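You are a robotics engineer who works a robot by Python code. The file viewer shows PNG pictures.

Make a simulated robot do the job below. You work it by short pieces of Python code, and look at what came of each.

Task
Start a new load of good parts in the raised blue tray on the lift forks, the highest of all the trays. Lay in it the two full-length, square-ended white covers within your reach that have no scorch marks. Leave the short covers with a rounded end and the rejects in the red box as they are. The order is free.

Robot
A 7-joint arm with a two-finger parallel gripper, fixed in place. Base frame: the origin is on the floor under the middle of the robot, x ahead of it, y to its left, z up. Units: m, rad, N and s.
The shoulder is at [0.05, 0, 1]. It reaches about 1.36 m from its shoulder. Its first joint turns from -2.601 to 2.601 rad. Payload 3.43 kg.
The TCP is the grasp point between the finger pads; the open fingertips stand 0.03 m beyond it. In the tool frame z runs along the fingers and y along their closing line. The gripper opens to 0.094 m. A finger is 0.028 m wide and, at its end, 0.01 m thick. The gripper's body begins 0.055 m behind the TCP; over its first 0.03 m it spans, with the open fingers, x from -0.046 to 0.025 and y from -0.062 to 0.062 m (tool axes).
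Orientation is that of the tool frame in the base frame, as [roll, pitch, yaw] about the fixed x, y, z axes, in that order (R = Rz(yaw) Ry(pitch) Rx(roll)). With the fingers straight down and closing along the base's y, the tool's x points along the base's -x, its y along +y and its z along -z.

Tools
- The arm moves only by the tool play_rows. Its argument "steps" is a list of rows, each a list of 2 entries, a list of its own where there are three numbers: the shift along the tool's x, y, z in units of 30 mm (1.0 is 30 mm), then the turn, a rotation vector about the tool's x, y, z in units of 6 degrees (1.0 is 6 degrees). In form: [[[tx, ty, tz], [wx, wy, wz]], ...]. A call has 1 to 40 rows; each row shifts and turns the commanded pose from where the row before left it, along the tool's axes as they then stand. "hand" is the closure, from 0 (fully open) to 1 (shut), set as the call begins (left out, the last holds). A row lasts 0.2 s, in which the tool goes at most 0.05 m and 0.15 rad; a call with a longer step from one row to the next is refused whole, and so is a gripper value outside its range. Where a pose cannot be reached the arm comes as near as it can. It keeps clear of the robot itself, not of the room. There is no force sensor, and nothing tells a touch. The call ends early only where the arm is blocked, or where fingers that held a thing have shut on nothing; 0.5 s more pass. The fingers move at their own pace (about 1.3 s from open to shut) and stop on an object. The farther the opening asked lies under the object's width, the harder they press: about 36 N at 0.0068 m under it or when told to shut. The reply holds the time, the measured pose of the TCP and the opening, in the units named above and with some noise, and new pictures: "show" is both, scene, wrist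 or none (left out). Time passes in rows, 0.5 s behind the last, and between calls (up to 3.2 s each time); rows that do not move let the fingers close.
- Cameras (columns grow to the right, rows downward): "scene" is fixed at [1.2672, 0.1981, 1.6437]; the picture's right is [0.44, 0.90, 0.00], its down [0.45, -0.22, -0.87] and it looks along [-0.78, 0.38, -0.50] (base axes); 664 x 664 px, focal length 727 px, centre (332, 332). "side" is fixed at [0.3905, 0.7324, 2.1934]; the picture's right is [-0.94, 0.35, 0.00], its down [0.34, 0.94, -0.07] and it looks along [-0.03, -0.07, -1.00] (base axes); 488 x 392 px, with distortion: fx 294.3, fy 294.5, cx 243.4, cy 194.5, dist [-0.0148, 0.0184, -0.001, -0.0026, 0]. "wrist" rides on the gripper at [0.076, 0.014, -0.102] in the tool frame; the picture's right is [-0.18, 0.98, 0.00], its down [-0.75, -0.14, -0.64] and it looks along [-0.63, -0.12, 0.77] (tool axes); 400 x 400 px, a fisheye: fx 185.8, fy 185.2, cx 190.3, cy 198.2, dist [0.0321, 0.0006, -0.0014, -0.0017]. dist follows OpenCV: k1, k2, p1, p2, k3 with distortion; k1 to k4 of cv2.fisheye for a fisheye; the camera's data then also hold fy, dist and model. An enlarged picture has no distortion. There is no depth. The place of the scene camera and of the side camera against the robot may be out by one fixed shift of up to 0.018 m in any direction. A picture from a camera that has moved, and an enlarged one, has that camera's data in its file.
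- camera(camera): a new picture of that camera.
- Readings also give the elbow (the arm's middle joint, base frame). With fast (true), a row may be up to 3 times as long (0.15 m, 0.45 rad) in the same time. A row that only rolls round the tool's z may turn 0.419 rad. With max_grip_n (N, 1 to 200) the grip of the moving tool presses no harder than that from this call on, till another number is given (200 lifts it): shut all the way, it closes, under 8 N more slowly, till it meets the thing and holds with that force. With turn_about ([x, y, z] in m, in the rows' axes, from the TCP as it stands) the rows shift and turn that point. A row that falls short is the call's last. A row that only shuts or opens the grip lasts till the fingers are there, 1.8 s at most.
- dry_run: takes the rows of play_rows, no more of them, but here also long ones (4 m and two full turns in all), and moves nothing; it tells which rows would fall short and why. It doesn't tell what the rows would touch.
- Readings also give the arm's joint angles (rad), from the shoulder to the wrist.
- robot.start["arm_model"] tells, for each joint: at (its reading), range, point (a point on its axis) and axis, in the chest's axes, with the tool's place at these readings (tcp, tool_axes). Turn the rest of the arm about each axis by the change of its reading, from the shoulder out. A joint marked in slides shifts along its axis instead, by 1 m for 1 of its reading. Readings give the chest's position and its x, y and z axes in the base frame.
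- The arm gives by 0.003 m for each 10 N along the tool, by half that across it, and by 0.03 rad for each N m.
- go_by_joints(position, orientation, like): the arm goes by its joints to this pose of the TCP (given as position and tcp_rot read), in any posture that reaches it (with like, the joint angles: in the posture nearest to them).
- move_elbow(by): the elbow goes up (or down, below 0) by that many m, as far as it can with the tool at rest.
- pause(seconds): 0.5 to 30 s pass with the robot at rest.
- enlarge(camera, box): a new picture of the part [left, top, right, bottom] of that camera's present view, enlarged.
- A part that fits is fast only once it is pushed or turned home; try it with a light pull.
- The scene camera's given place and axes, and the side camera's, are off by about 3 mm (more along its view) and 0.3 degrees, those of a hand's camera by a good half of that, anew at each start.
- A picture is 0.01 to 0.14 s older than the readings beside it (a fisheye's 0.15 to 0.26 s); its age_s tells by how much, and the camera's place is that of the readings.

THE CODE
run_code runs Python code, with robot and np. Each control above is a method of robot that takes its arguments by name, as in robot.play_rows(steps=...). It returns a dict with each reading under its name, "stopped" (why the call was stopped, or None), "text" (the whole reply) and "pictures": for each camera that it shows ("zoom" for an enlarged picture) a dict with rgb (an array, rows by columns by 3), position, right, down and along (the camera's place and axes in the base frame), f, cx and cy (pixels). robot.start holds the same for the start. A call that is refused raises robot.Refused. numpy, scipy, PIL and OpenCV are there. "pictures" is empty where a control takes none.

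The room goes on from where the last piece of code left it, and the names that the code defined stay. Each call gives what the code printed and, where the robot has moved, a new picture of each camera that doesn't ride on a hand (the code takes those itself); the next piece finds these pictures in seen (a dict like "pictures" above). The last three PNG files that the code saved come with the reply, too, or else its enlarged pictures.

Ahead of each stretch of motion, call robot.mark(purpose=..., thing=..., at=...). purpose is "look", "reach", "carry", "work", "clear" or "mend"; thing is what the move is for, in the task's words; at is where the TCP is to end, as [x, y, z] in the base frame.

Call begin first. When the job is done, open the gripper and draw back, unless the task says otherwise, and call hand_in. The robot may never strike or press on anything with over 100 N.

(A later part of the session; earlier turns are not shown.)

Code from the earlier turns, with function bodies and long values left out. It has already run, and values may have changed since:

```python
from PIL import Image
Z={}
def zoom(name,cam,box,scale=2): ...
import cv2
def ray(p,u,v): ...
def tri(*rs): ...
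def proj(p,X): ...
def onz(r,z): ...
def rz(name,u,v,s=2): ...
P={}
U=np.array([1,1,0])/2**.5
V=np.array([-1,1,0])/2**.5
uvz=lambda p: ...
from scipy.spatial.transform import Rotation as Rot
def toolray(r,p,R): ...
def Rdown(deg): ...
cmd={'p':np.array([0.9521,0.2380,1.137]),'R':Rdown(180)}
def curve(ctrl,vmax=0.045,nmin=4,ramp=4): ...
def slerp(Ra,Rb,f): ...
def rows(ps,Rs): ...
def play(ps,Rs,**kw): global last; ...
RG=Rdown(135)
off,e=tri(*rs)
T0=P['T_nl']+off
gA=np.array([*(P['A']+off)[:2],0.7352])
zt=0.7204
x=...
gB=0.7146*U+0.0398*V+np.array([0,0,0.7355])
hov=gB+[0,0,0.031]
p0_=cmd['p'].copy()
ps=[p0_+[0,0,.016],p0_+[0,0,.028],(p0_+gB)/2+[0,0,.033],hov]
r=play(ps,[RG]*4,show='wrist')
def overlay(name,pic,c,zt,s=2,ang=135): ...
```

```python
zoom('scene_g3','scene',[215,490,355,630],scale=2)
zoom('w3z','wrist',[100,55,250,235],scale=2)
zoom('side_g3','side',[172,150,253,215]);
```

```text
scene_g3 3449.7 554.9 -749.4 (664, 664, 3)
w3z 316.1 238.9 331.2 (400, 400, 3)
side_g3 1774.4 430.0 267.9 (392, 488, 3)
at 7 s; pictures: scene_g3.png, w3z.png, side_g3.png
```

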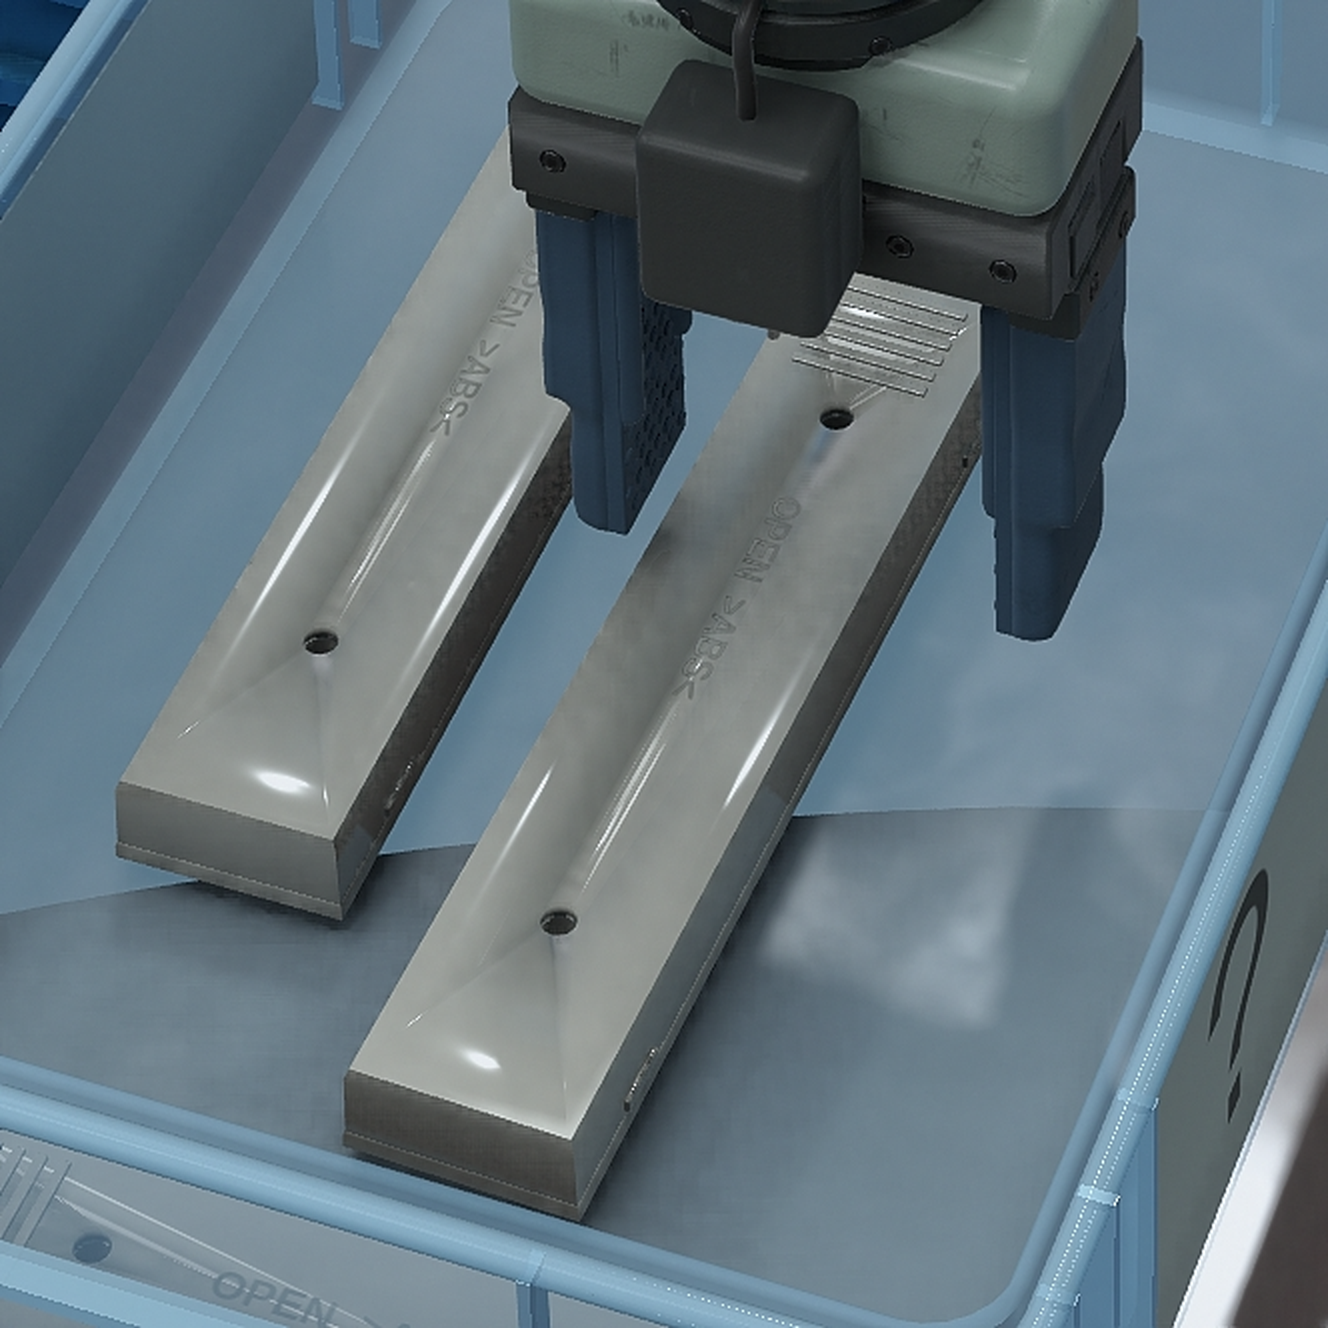

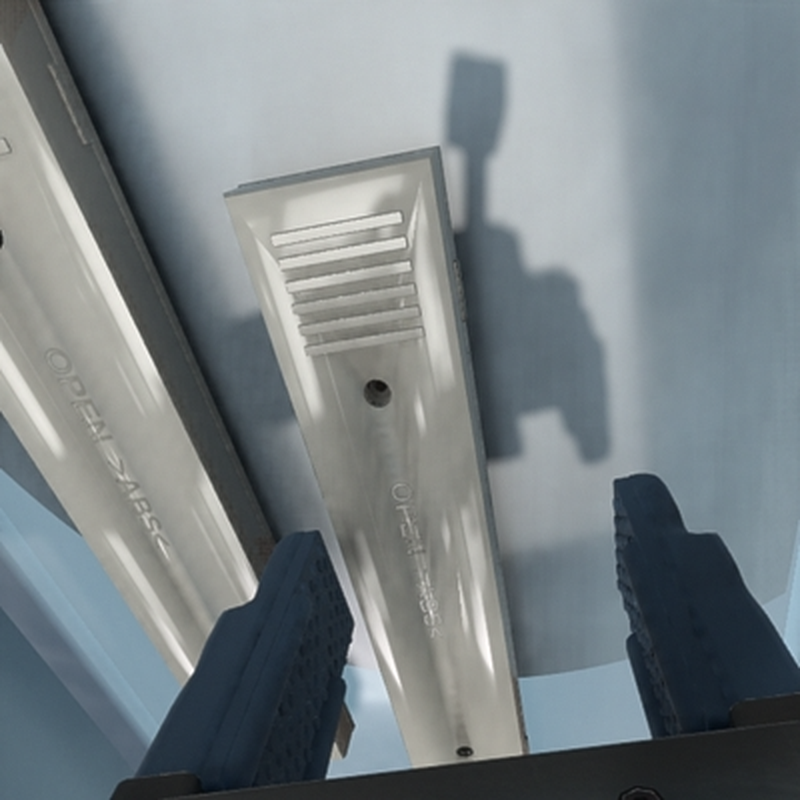

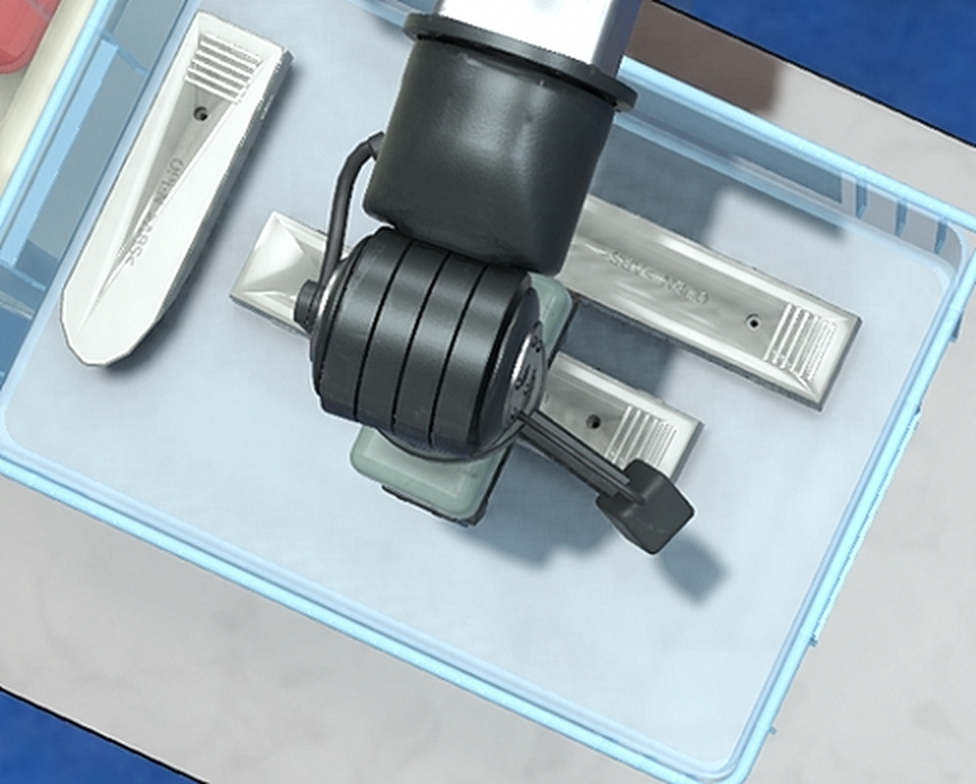

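```python
for nm,a,b in (('h1',(559,922),(464,751)),('h2',(837,418),(377,393))):
    x=onz(rz('scene_g3',*a),0.7359)+off;y=onz(rz('w3z',*b),zt)
    o,d=rz('scene_g3',*a);t_,e=tri((o+off,d),rz('w3z',*b))
    print(nm,uvz(x),uvz(y),uvz(t_),e)
print('A h1',uvz(onz(rz('scene_g3',320,642),0.7359)+off))
print('A h2 wrist',uvz(onz(rz('w3',152,197),zt)))
print('side h2',uvz(onz(rz('side_g3',592,422),0.7359)+off),uvz(onz(rz('side_g2',624,477),0.7359)+off),uvz(onz(rz('side_cov',578,564),0.7359)+off))
print('short',uvz(onz(rz('side_g3',228,203),0.72)+off))
print(uvz(np.array(last['position'])))
```

```text
h1 [ 0.6976 -0.0408  0.7203] [ 0.6936 -0.0442  0.7204] [ 0.6961 -0.0417  0.722 ] [np.float64(0.0020192990185968537), np.float64(0.00201929901859684)]
h2 [0.7013 0.0787 0.7203] [0.6978 0.0764 0.7204] [0.7    0.0772 0.7221] [np.float64(0.0018163842715523957), np.float64(0.0018163842715524271)]
A h1 [0.6356 0.0015 0.7203]
A h2 wrist [0.6317 0.1193 0.7204]
side h2 [0.6982 0.0773 0.7203] [0.7133 0.0989 0.7203] [0.7323 0.1199 0.7203]
short [ 0.6777 -0.1022  0.7044]
[0.7159 0.0404 0.7669]
at 7 s; pictures: none, as the robot has not moved
```

```python
print([uvz(onz(rz('scene_g3',*uv),0.7369-off[2])+off) for uv in ((626,534),(997,631))])
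gB=0.696*U+0.0172*V+np.array([0,0,0.7355]);RB=Rdown(133.2)
hov=gB+[0,0,0.023]
robot.mark(purpose='mend',thing='first full-length white cover',at=hov.tolist())
ps,f=curve([cmd['p'],hov+[0,0,.006],hov],nmin=3,ramp=2)
r=play(ps,slerp(RG,RB,f),hand=0.435,show='wrist')
Z['w4']=r['pictures']['wrist']
overlay('w4',Z['w4'],gB,zt,ang=133.2)
zoom('scene_g4','scene',[215,490,355,630],scale=1);
```

```text
[array([0.6826, 0.0267, 0.7369]), array([0.7501, 0.0266, 0.7369])]
time_s: 7.8
position: [0.4804, 0.5058, 0.7583]
tcp_rot: [3.14, 0.002, 2.324]
grip_width: 0.053
joint angles: [-0.866, 1.508, 0.082, 0.082, -0.002, -1.506, 1.682]
elbow: [0.4128, 0.4279, 0.9648]
joints allow a turn about the tool's z of: [1.222, -4.538]
chest position: [-0.0, -0.0, 0.9991]
chest axes: [[1.0, 0.0, 0.0], [0.0, 1.0, 0.0], [0.0, 0.0, 1.0]] 
stopped None err [ 0.0004  0.0015 -0.0002]
scene_g4 3449.7 554.9 -749.4 (664, 664, 3)
at 8 s; pictures: scene, side, w4.png, scene_g4.png
```

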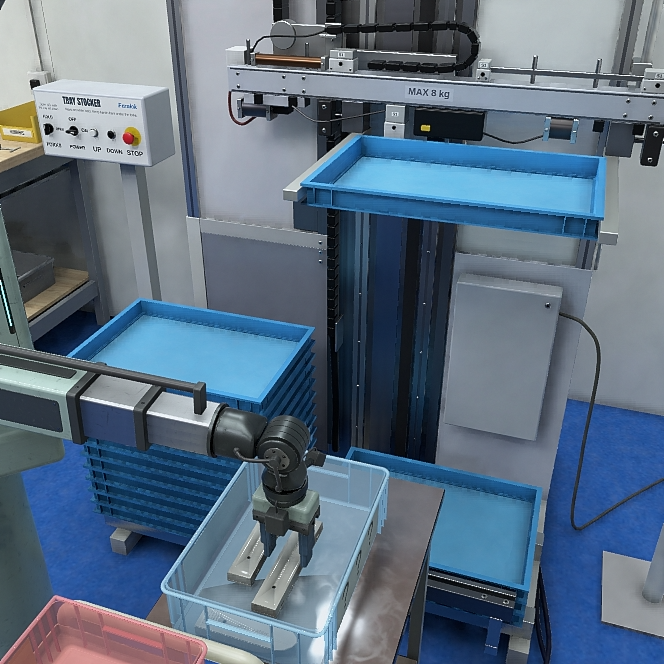

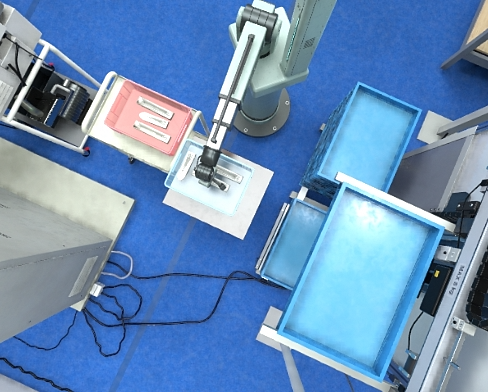

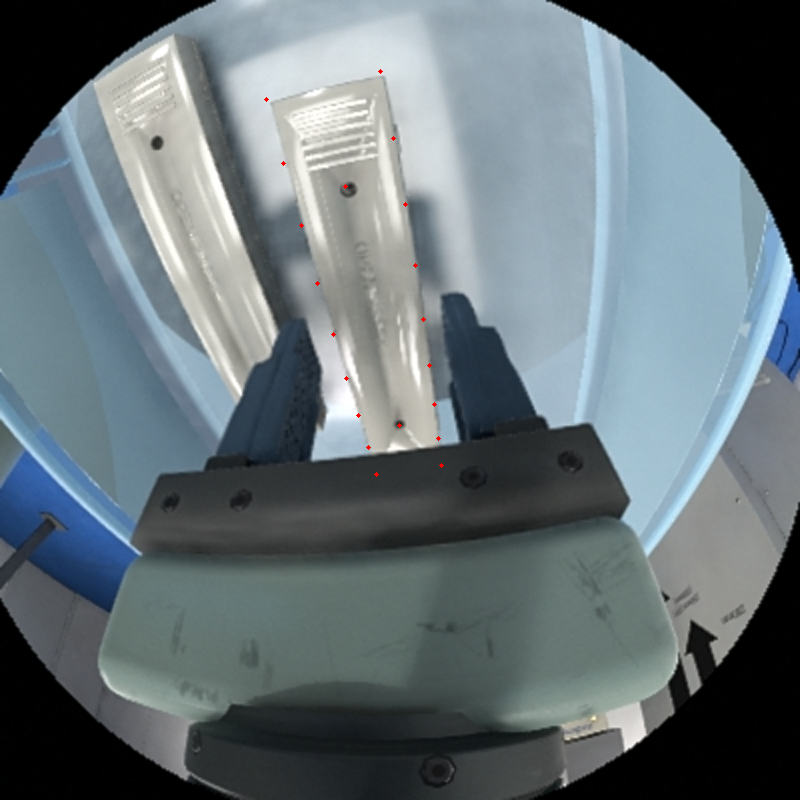

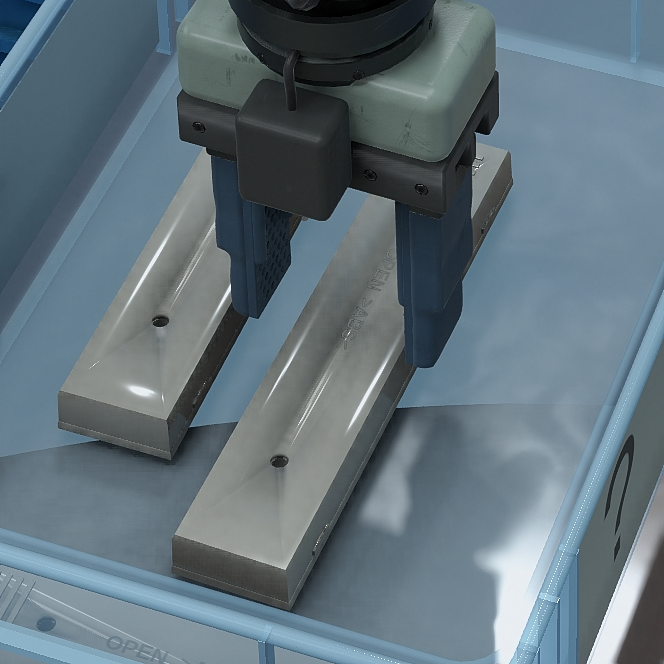

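```python
robot.mark(purpose='reach',thing='first full-length white cover',at=gB.tolist())
ps,f=curve([cmd['p'],gB],nmin=3,ramp=2)
r=play(ps,[RB]*len(ps))
if r['stopped'] is None and np.linalg.norm(np.array(r['position'])-gB)<0.004:
    r=play([gB],[RB],hand=1.0,max_grip_n=25,show='wrist')
    overlay('w5',r['pictures']['wrist'],gB,zt,ang=133.2)
zoom('scene_g5','scene',[215,490,355,630],scale=1);
```

```text
time_s: 8.9
position: [0.4792, 0.505, 0.7352]
tcp_rot: [3.14, 0.003, 2.324]
grip_width: 0.053
joint angles: [-0.867, 1.473, 0.082, 0.082, -0.003, -1.471, 1.684]
elbow: [0.4143, 0.4332, 0.9483]
joints allow a turn about the tool's z of: [1.222, -4.538]
chest position: [-0.0, -0.0, 0.9991]
chest axes: [[1.0, 0.0, 0.0], [0.0, 1.0, 0.0], [0.0, 0.0, 1.0]] 
stopped None err [-0.0008  0.0007 -0.0003]
time_s: 10.0
position: [0.4793, 0.5051, 0.7354]
tcp_rot: [3.14, 0.003, 2.324]
grip_width: 0.0412
joint angles: [-0.867, 1.473, 0.082, 0.082, -0.003, -1.471, 1.684]
elbow: [0.4143, 0.4332, 0.9483]
joints allow a turn about the tool's z of: [1.222, -4.538]
chest position: [-0.0, -0.0, 0.9991]
chest axes: [[1.0, 0.0, 0.0], [0.0, 1.0, 0.0], [0.0, 0.0, 1.0]] 
stopped None err [-0.0007  0.0008 -0.0001]
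scene_g5 3449.7 554.9 -749.4 (664, 664, 3)
at 10 s; pictures: scene, side, w5.png, scene_g5.png
```

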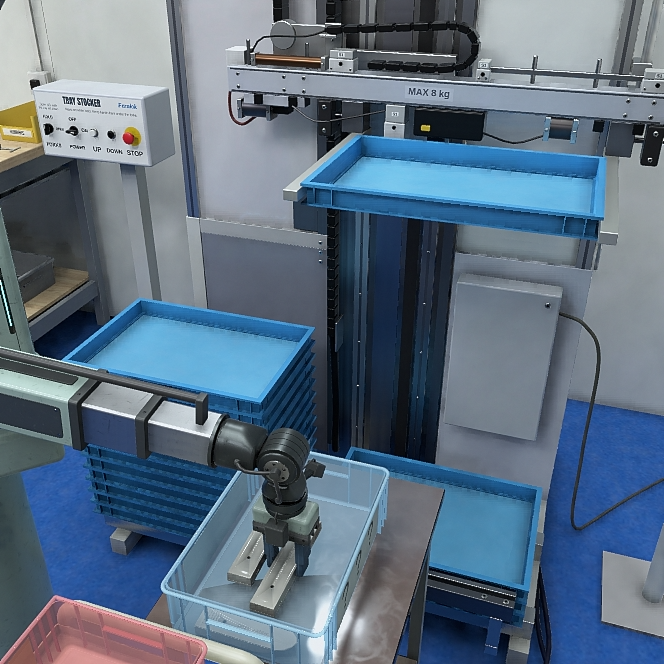

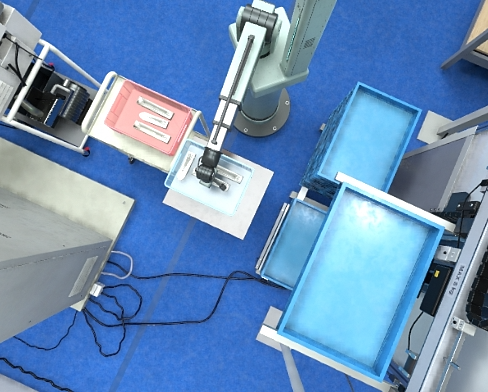

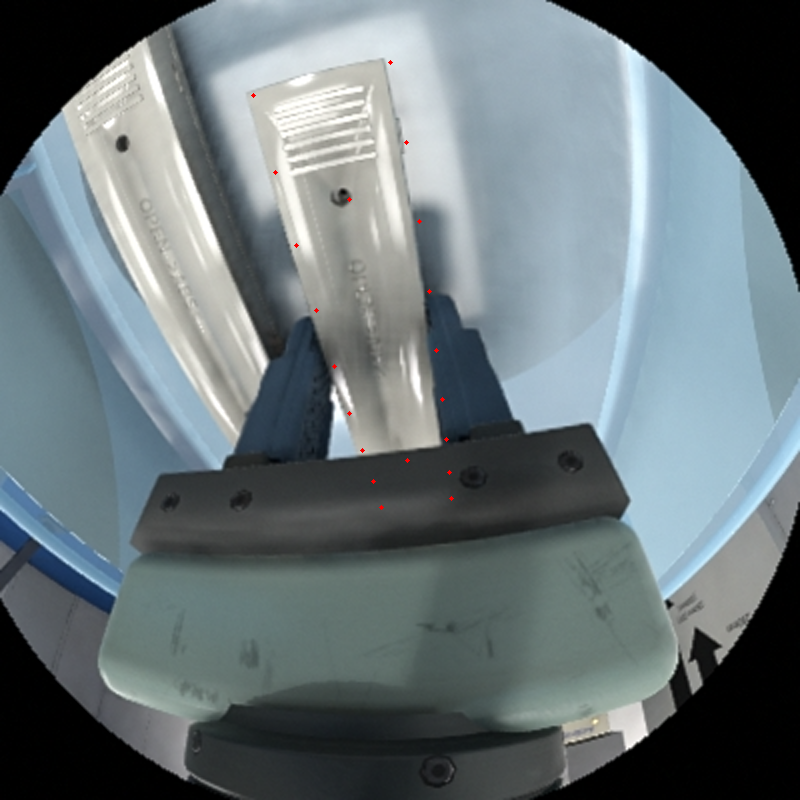

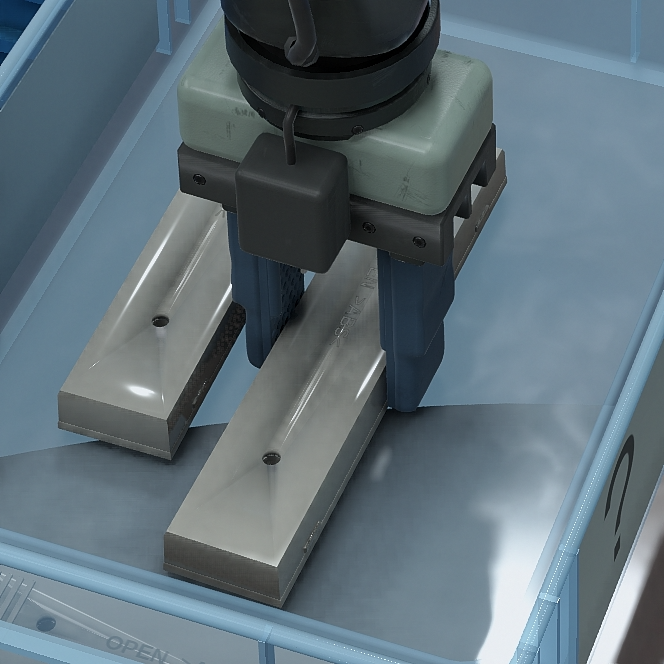

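```python
EZ=np.array([0,0,1.]);S=np.array([.05,0,1.])
xyz=lambda u,v,z:u*U+v*V+z*EZ
u0,v0,_=uvz(T0);print(u0,v0)
def lean(p,R,deg):
    d=p-S;d[2]=0;d/=np.linalg.norm(d);ax=np.cross(d,EZ)
    return Rot.from_rotvec(ax*np.radians(deg)).as_matrix()@R
def info(p,R):
    w=p-0.2*R[:,2];b=w-S;L=np.linalg.norm(b);b/=L
    q6=np.arccos(b@R[:,2])
    ends=[p+R@np.array([s*.0985,0,.0345]) for s in (1,-1)]
    # lowest boom underside over the tray / fork
    cl=9
    side=np.cross(b,EZ);side/=np.linalg.norm(side)
    for t in np.linspace(.5,L,60):
        for sgn in (-1,1):
            q=uvz(S+b*t+side*.04*sgn)
            if q[0]>u0-.03 and q[1]>v0-.035: cl=min(cl,q[2]-.044-1.182)
    return np.r_[uvz(p),L,q6,uvz(ends[0])[1:],uvz(ends[1])[1:],cl]
def leaned(ps,Rs,deg=4):
    return [lean(p,R,deg*np.clip((p[2]-1.14)/.09,0,1)*np.clip((0.62-uvz(p)[1])/.17,0,1)) for p,R in zip(ps,Rs)]
plB=xyz(u0+.28,v0+.16,1.1715)
g=uvz(gB);t=uvz(plB)
ctrl=[gB,xyz(g[0]+.002,g[1],.83),xyz(g[0]+.03,g[1]+.04,.98),xyz(.82,.24,1.25),xyz(.835,.45,1.262),xyz(t[0],t[1]-.005,1.262),plB+[0,0,.028]]
ps,f=curve(ctrl)
Rs=leaned(ps,slerp(RB,RG,f*2-.3))
for p,R in zip(ps,Rs):print(info(p,R))
print(robot.dry_run(steps=rows(ps,Rs))['text'])
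```

```text
0.5438235143678457 0.5050460956544276
[ 0.6962  0.0173  0.744   0.6653  1.4866  0.1157  0.7095 -0.0812  0.7095  9.    ]
[ 0.6972  0.018   0.7683  0.6648  1.5231  0.1165  0.7338 -0.0804  0.7338  9.    ]
[ 0.6998  0.0211  0.8044  0.6669  1.5774  0.1196  0.7699 -0.0773  0.7699  9.    ]
[ 0.7047  0.0279  0.8465  0.6739  1.6399  0.1263  0.812  -0.0706  0.812   9.    ]
[ 0.7115  0.0383  0.8884  0.6858  1.7001  0.1368  0.8539 -0.0601  0.8539  9.    ]
[ 0.7199  0.0521  0.9291  0.7021  1.7557  0.1505  0.8946 -0.0464  0.8946  9.    ]
[ 0.7295  0.0686  0.9684  0.7218  1.8062  0.1671  0.9339 -0.0299  0.9339  9.    ]
[ 0.74    0.0873  1.0065  0.7445  1.8519  0.1858  0.972  -0.0112  0.972   9.    ]
[0.751  0.1078 1.0436 0.7694 1.8929 0.2063 1.0091 0.0093 1.0091 9.    ]
[0.7622 0.1301 1.0795 0.7961 1.9295 0.2286 1.045  0.0316 1.045  9.    ]
[0.7736 0.1543 1.1141 0.8244 1.9616 0.2528 1.0796 0.0558 1.0796 9.    ]
[0.7849 0.1807 1.147  0.8528 1.9844 0.2793 1.1127 0.0823 1.1124 9.    ]
[0.7959 0.2098 1.1778 0.8785 1.9859 0.3086 1.1442 0.1116 1.1424 9.    ]
[0.8062 0.2422 1.2053 0.9048 1.9843 0.3413 1.1726 0.1443 1.1691 9.    ]
[0.8151 0.2787 1.2276 0.9308 1.9796 0.378  1.1957 0.1811 1.1906 9.    ]
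[0.8219 0.3188 1.2433 0.9572 1.9819 0.4183 1.2117 0.2214 1.2061 9.    ]
[0.8264 0.3613 1.2527 0.9814 1.9799 0.4608 1.2214 0.2639 1.2152 9.    ]
[0.8288 0.4047 1.2575 1.0034 1.9738 0.5043 1.2264 0.3074 1.2197 9.    ]
[0.8297 0.4484 1.2595 1.0246 1.9655 0.5481 1.2287 0.3512 1.2215 0.229 ]
[0.8295 0.4921 1.2605 1.0492 1.9723 0.5916 1.2289 0.3946 1.2231 0.1934]
[0.8286 0.5358 1.2601 1.0741 1.9788 0.635  1.2276 0.438  1.2237 0.159 ]
[0.8273 0.5794 1.2568 1.0987 1.9829 0.6783 1.2234 0.4813 1.2213 0.1296]
[0.8257 0.6212 1.2475 1.1207 1.9815 0.7197 1.213  0.5227 1.213  0.0997]
[0.8244 0.652  1.2289 1.1309 1.9598 0.7505 1.1944 0.5535 1.1944 0.0731]
[0.8239 0.6637 1.2079 1.13   1.9401 0.7622 1.1734 0.5652 1.1734 0.0547]
[0.8238 0.665  1.1995 1.1278 1.9329 0.7635 1.165  0.5665 1.165  0.0453]
every row is in reach
at 10 s; pictures: scene, side
```

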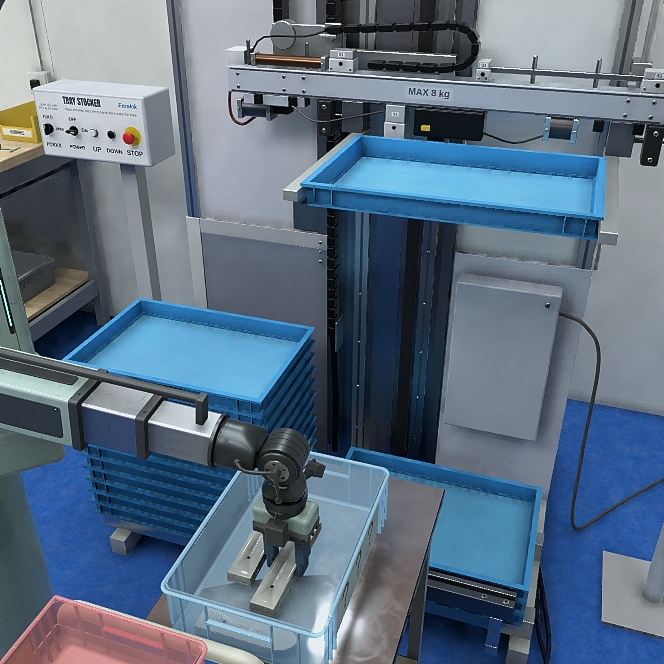

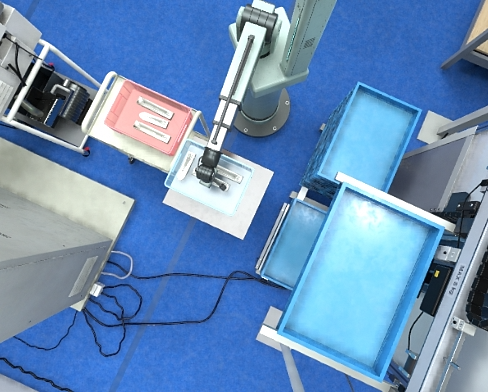

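```python
robot.mark(purpose='carry',thing='first full-length white cover',at=plB.tolist())
r=play(ps,Rs,show='wrist')
Z['w6']=r['pictures']['wrist']
overlay('w6',Z['w6'],cmd['p'],cmd['p'][2]-.015)
zoom('scene_p1','scene',[370,110,510,250],scale=2)
zoom('side_p1','side',[270,160,450,330],scale=2);
```

```text
time_s: 15.6
position: [0.1117, 1.0524, 1.199]
tcp_rot: [3.139, -0.005, 2.354]
grip_width: 0.0412
joint angles: [-1.511, 1.934, 0.314, 0.314, 0.002, -1.93, 2.299]
elbow: [0.1086, 0.9591, 1.3634]
joints allow a turn about the tool's z of: [0.698, -5.236]
chest position: [-0.0, -0.0, 0.9991]
chest axes: [[1.0, 0.0001, 0.0], [-0.0001, 1.0, 0.0], [0.0, 0.0, 1.0]] 
stopped None err [-0.0006 -0.0004 -0.0005]
scene_p1 3449.7 -180.2 1052.9 (664, 664, 3)
side_p1 674.5 -25.5 79.0 (392, 488, 3)
at 16 s; pictures: scene, side, w6.png, scene_p1.png, side_p1.png
```

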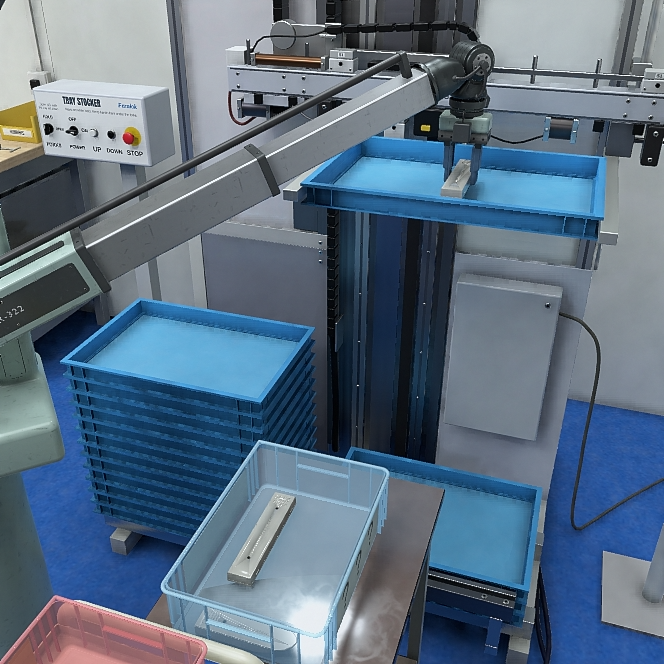

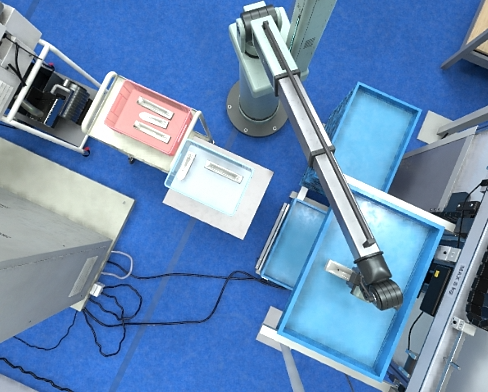

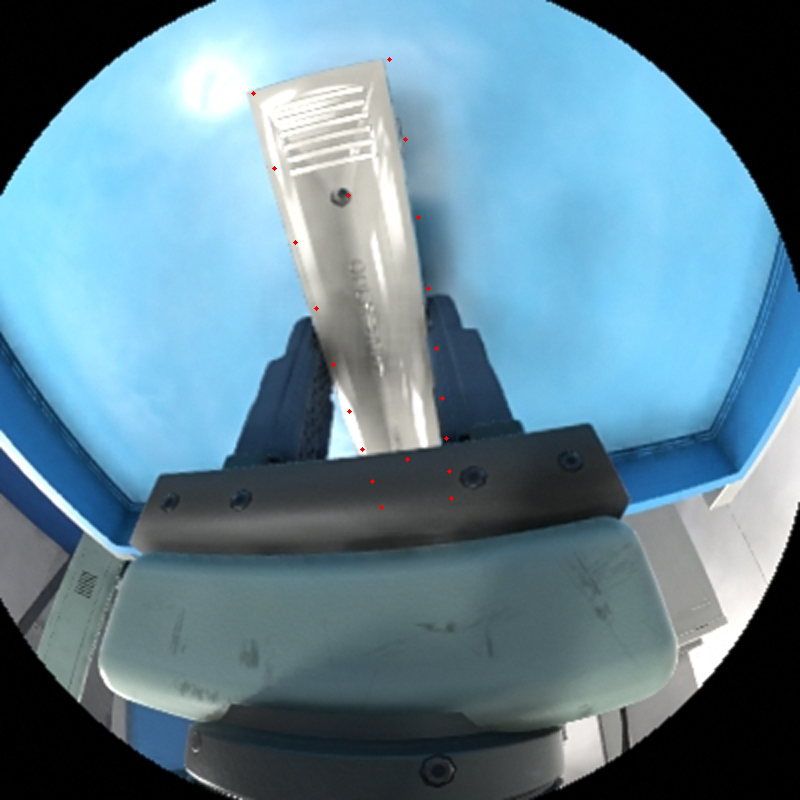

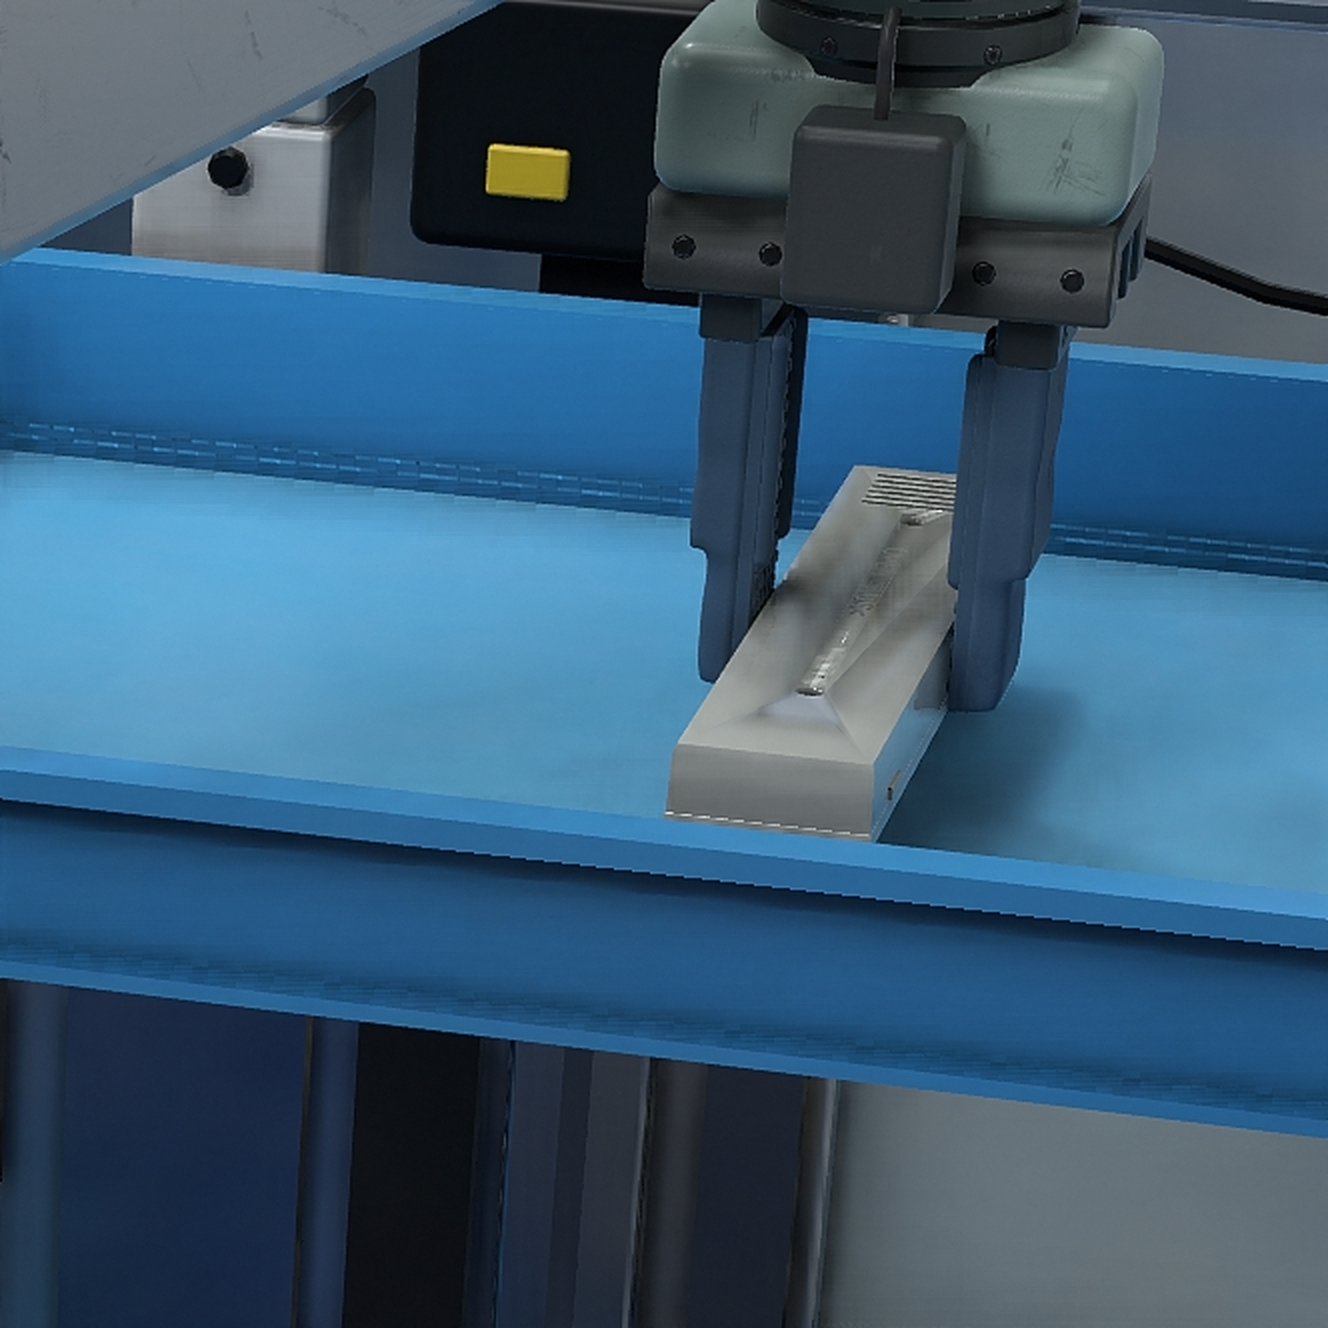

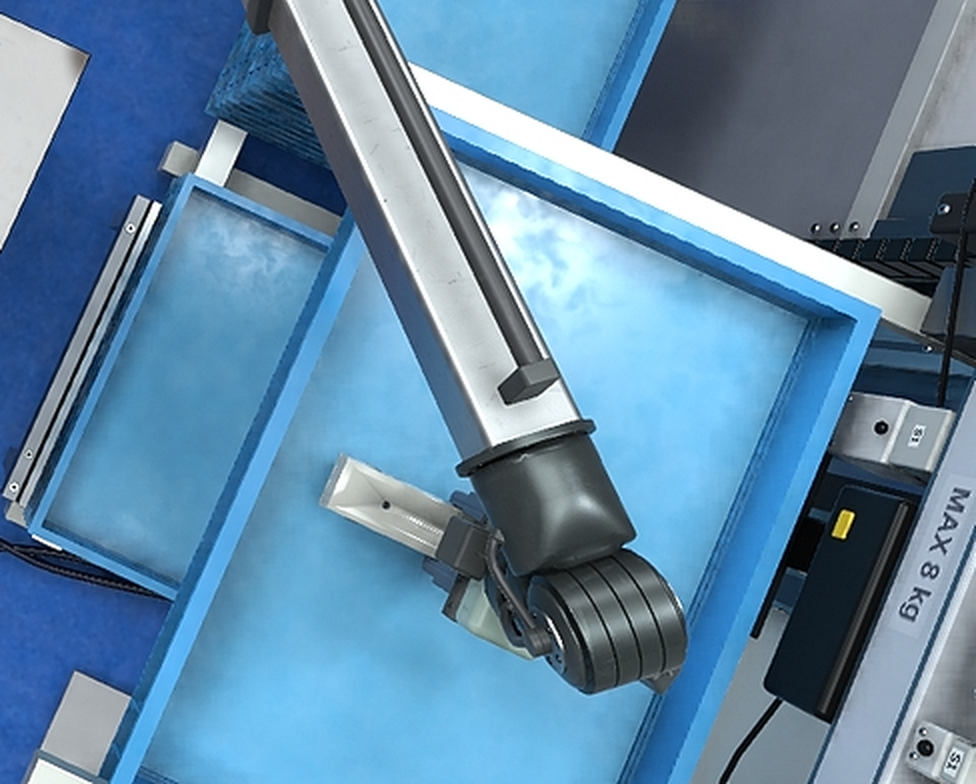

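```python
h,e=tri(rz('scene_p1',810,689),rz('side_p1',386,504));print(uvz(h+off),e)
floor_cam=1.1964-0.045
gap=h[2]-0.0195-floor_cam;print('gap',gap)
assert 0.02<gap<0.035
plB[2]=cmd['p'][2]-gap-0.0005
robot.mark(purpose='carry',thing='first full-length white cover',at=plB.tolist())
ps,f=curve([cmd['p'],plB],nmin=4,ramp=2)
r=play(ps,[RG]*len(ps),show='wrist')
overlay('w7',r['pictures']['wrist'],cmd['p'],cmd['p'][2]-.015)
zoom('scene_p2','scene',[370,110,510,250],scale=2);
```

```text
[0.8229 0.6062 1.181 ] [np.float64(0.0017874648687863216), np.float64(0.0017874648687866421)]
gap 0.025671981554896695
time_s: 16.7
position: [0.1133, 1.0531, 1.1738]
tcp_rot: [3.139, -0.005, 2.354]
grip_width: 0.0412
joint angles: [-1.51, 1.911, 0.309, 0.309, 0.002, -1.908, 2.297]
elbow: [0.1049, 0.9589, 1.3399]
joints allow a turn about the tool's z of: [0.698, -5.236]
chest position: [-0.0, -0.0, 0.9991]
chest axes: [[1.0, 0.0, 0.0], [0.0, 1.0, 0.0], [0.0, 0.0, 1.0]] 
stopped None err [0.001  0.0003 0.0005]
scene_p2 3449.7 -180.2 1052.9 (664, 664, 3)
at 17 s; pictures: scene, side, w7.png, scene_p2.png
```

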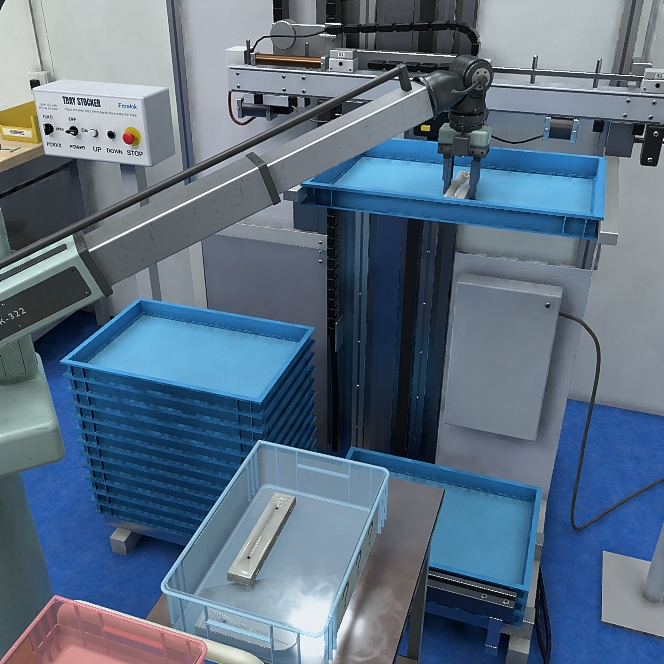

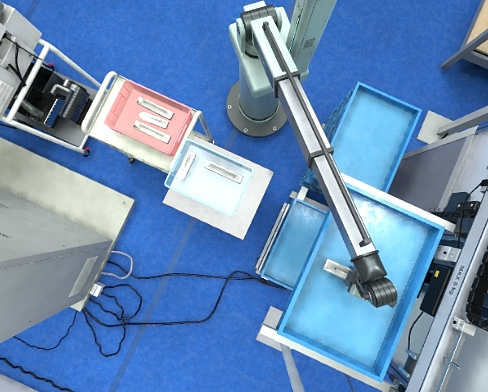

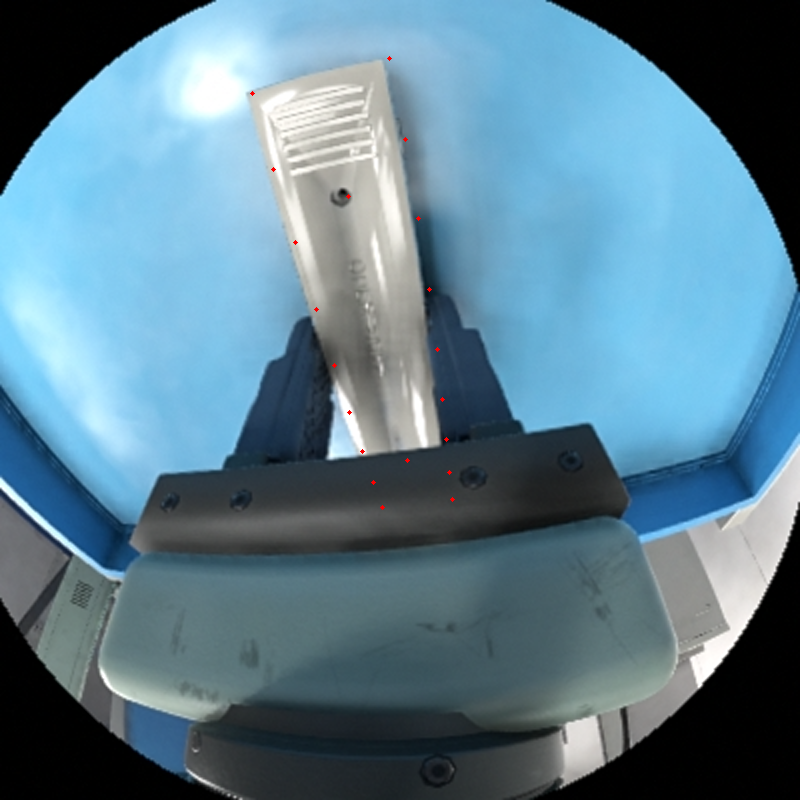

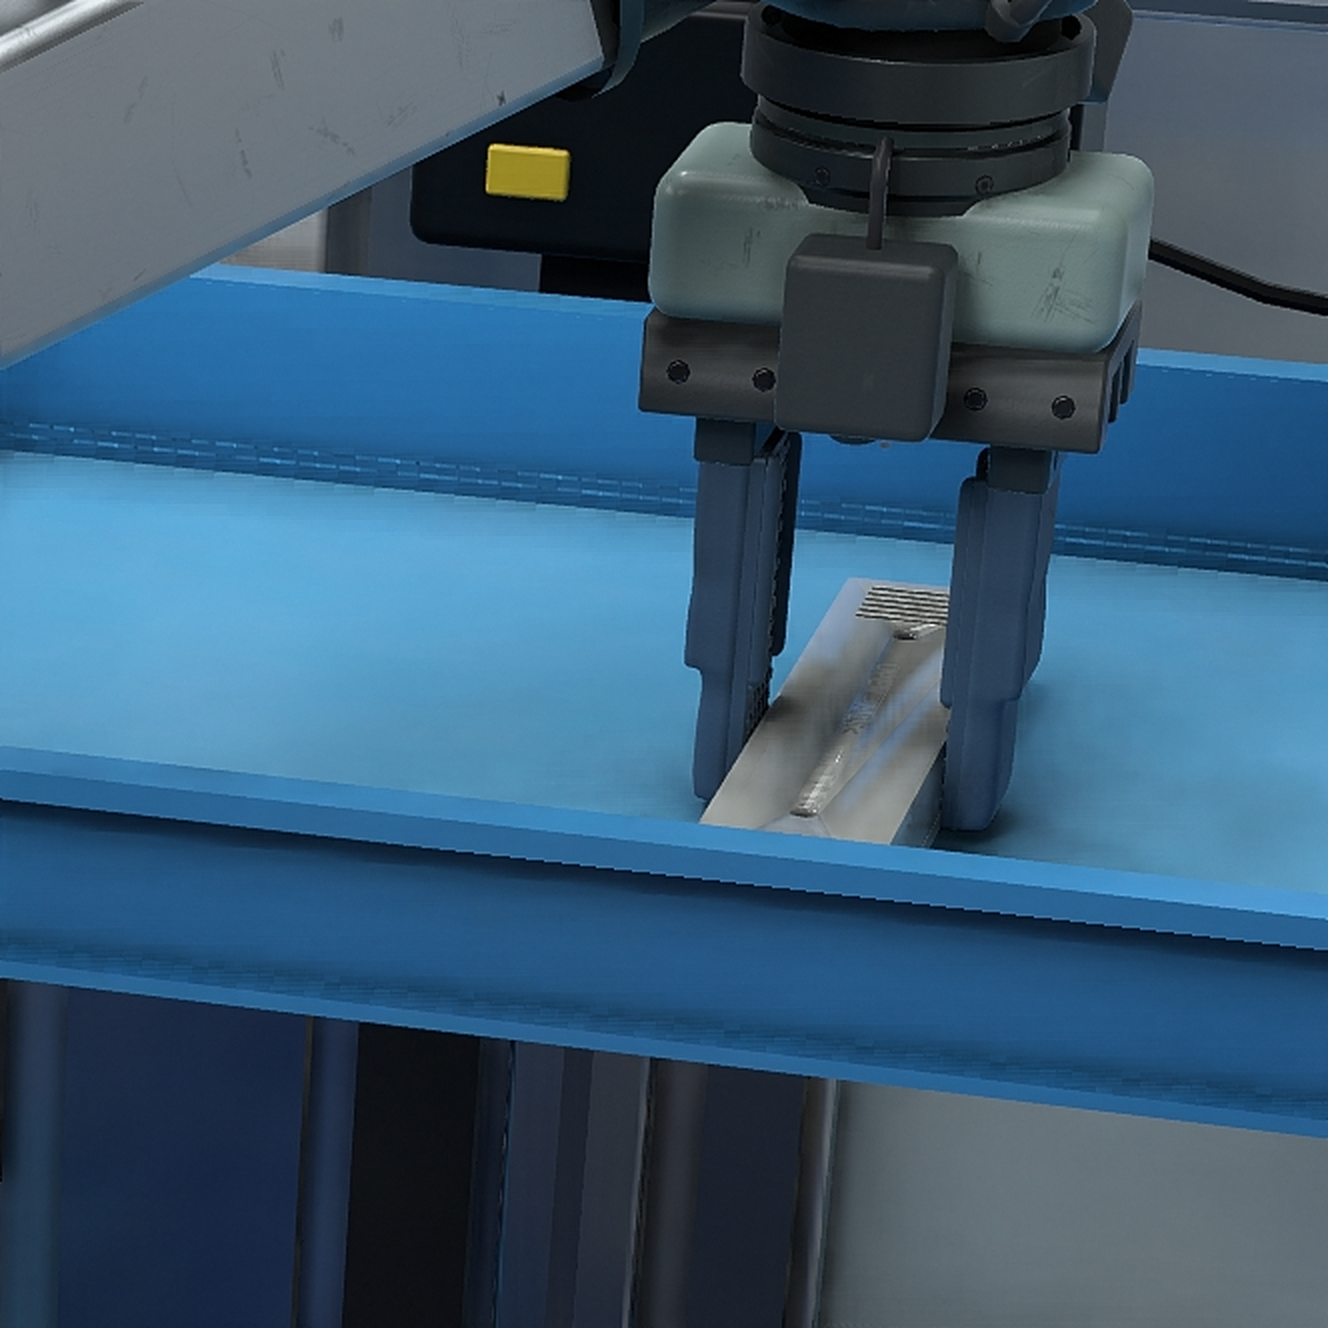

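```python
robot.mark(purpose='clear',thing='first full-length white cover',at=plB.tolist())
r=play([cmd['p']],[RG],hand=0.32,show='wrist')
overlay('w8',r['pictures']['wrist'],cmd['p'],cmd['p'][2]-.015)
zoom('scene_p3','scene',[370,110,510,250],scale=2)
gA=xyz(0.635,0.0605,0.7355);hov=gA+[0,0,.026]
g=uvz(gA);t=uvz(plB)
ctrl=[plB,xyz(t[0],t[1],1.255),xyz(.815,.52,1.258),xyz(.77,.36,1.235),xyz(g[0]+.03,g[1]+.04,1.0),xyz(g[0]+.002,g[1],.86),hov]
ps,f=curve(ctrl)
Rs=leaned(ps,[RG]*len(ps))
for p,R in zip(ps,Rs):print(info(p,R)[[0,1,2,3,4,-1]])
d=robot.dry_run(steps=rows(ps,Rs))['text'];print(d)
```

```text
time_s: 17.7
position: [0.1133, 1.0531, 1.1739]
tcp_rot: [3.139, -0.005, 2.354]
grip_width: 0.0644
joint angles: [-1.51, 1.911, 0.309, 0.309, 0.002, -1.908, 2.297]
elbow: [0.1049, 0.9589, 1.3399]
joints allow a turn about the tool's z of: [0.698, -5.236]
chest position: [-0.0, -0.0, 0.9991]
chest axes: [[1.0, 0.0, 0.0], [0.0, 1.0, 0.0], [0.0, 0.0, 1.0]] 
stopped None err [0.001  0.0003 0.0006]
scene_p3 3449.7 -180.2 1052.9 (664, 664, 3)
[0.8238 0.6648 1.1821 1.1215 1.9184 0.0341]
[0.8235 0.6599 1.2065 1.1268 1.9398 0.054 ]
[0.8219 0.638  1.236  1.1234 1.9693 0.0828]
[0.8182 0.5973 1.2515 1.1014 1.9838 0.1168]
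[0.813  0.5529 1.2542 1.0706 1.9813 0.142 ]
[0.8062 0.5085 1.2521 1.0378 1.9756 0.1743]
[0.7971 0.4649 1.247  1.0034 1.9683 0.2016]
[0.786  0.4226 1.2368 0.9691 1.968  9.    ]
[0.7735 0.3825 1.221  0.9355 1.9743 9.    ]
[0.7605 0.3448 1.2005 0.9029 1.9832 9.    ]
[0.7474 0.309  1.1766 0.8709 1.9895 9.    ]
[0.7344 0.2749 1.1505 0.8398 1.9932 9.    ]
[0.7215 0.2422 1.1226 0.8074 1.9818 9.    ]
[0.7088 0.2108 1.093  0.7746 1.9588 9.    ]
[0.6963 0.1809 1.0619 0.7431 1.931  9.    ]
[0.6841 0.1528 1.0292 0.7133 1.8979 9.    ]
[0.6723 0.1269 0.9944 0.6855 1.8583 9.    ]
[0.6613 0.1042 0.9572 0.6604 1.8112 9.    ]
[0.6517 0.0859 0.9174 0.6391 1.7556 9.    ]
[0.6441 0.0726 0.8752 0.6228 1.6919 9.    ]
[0.6389 0.0647 0.8323 0.6126 1.6235 9.    ]
[0.6362 0.0614 0.7952 0.6086 1.5629 9.    ]
[0.6352 0.0606 0.7703 0.6082 1.5219 9.    ]
[0.635  0.0605 0.7615 0.6085 1.5075 9.    ]
every row is in reach
at 18 s; pictures: scene, side, w8.png, scene_p3.png
```

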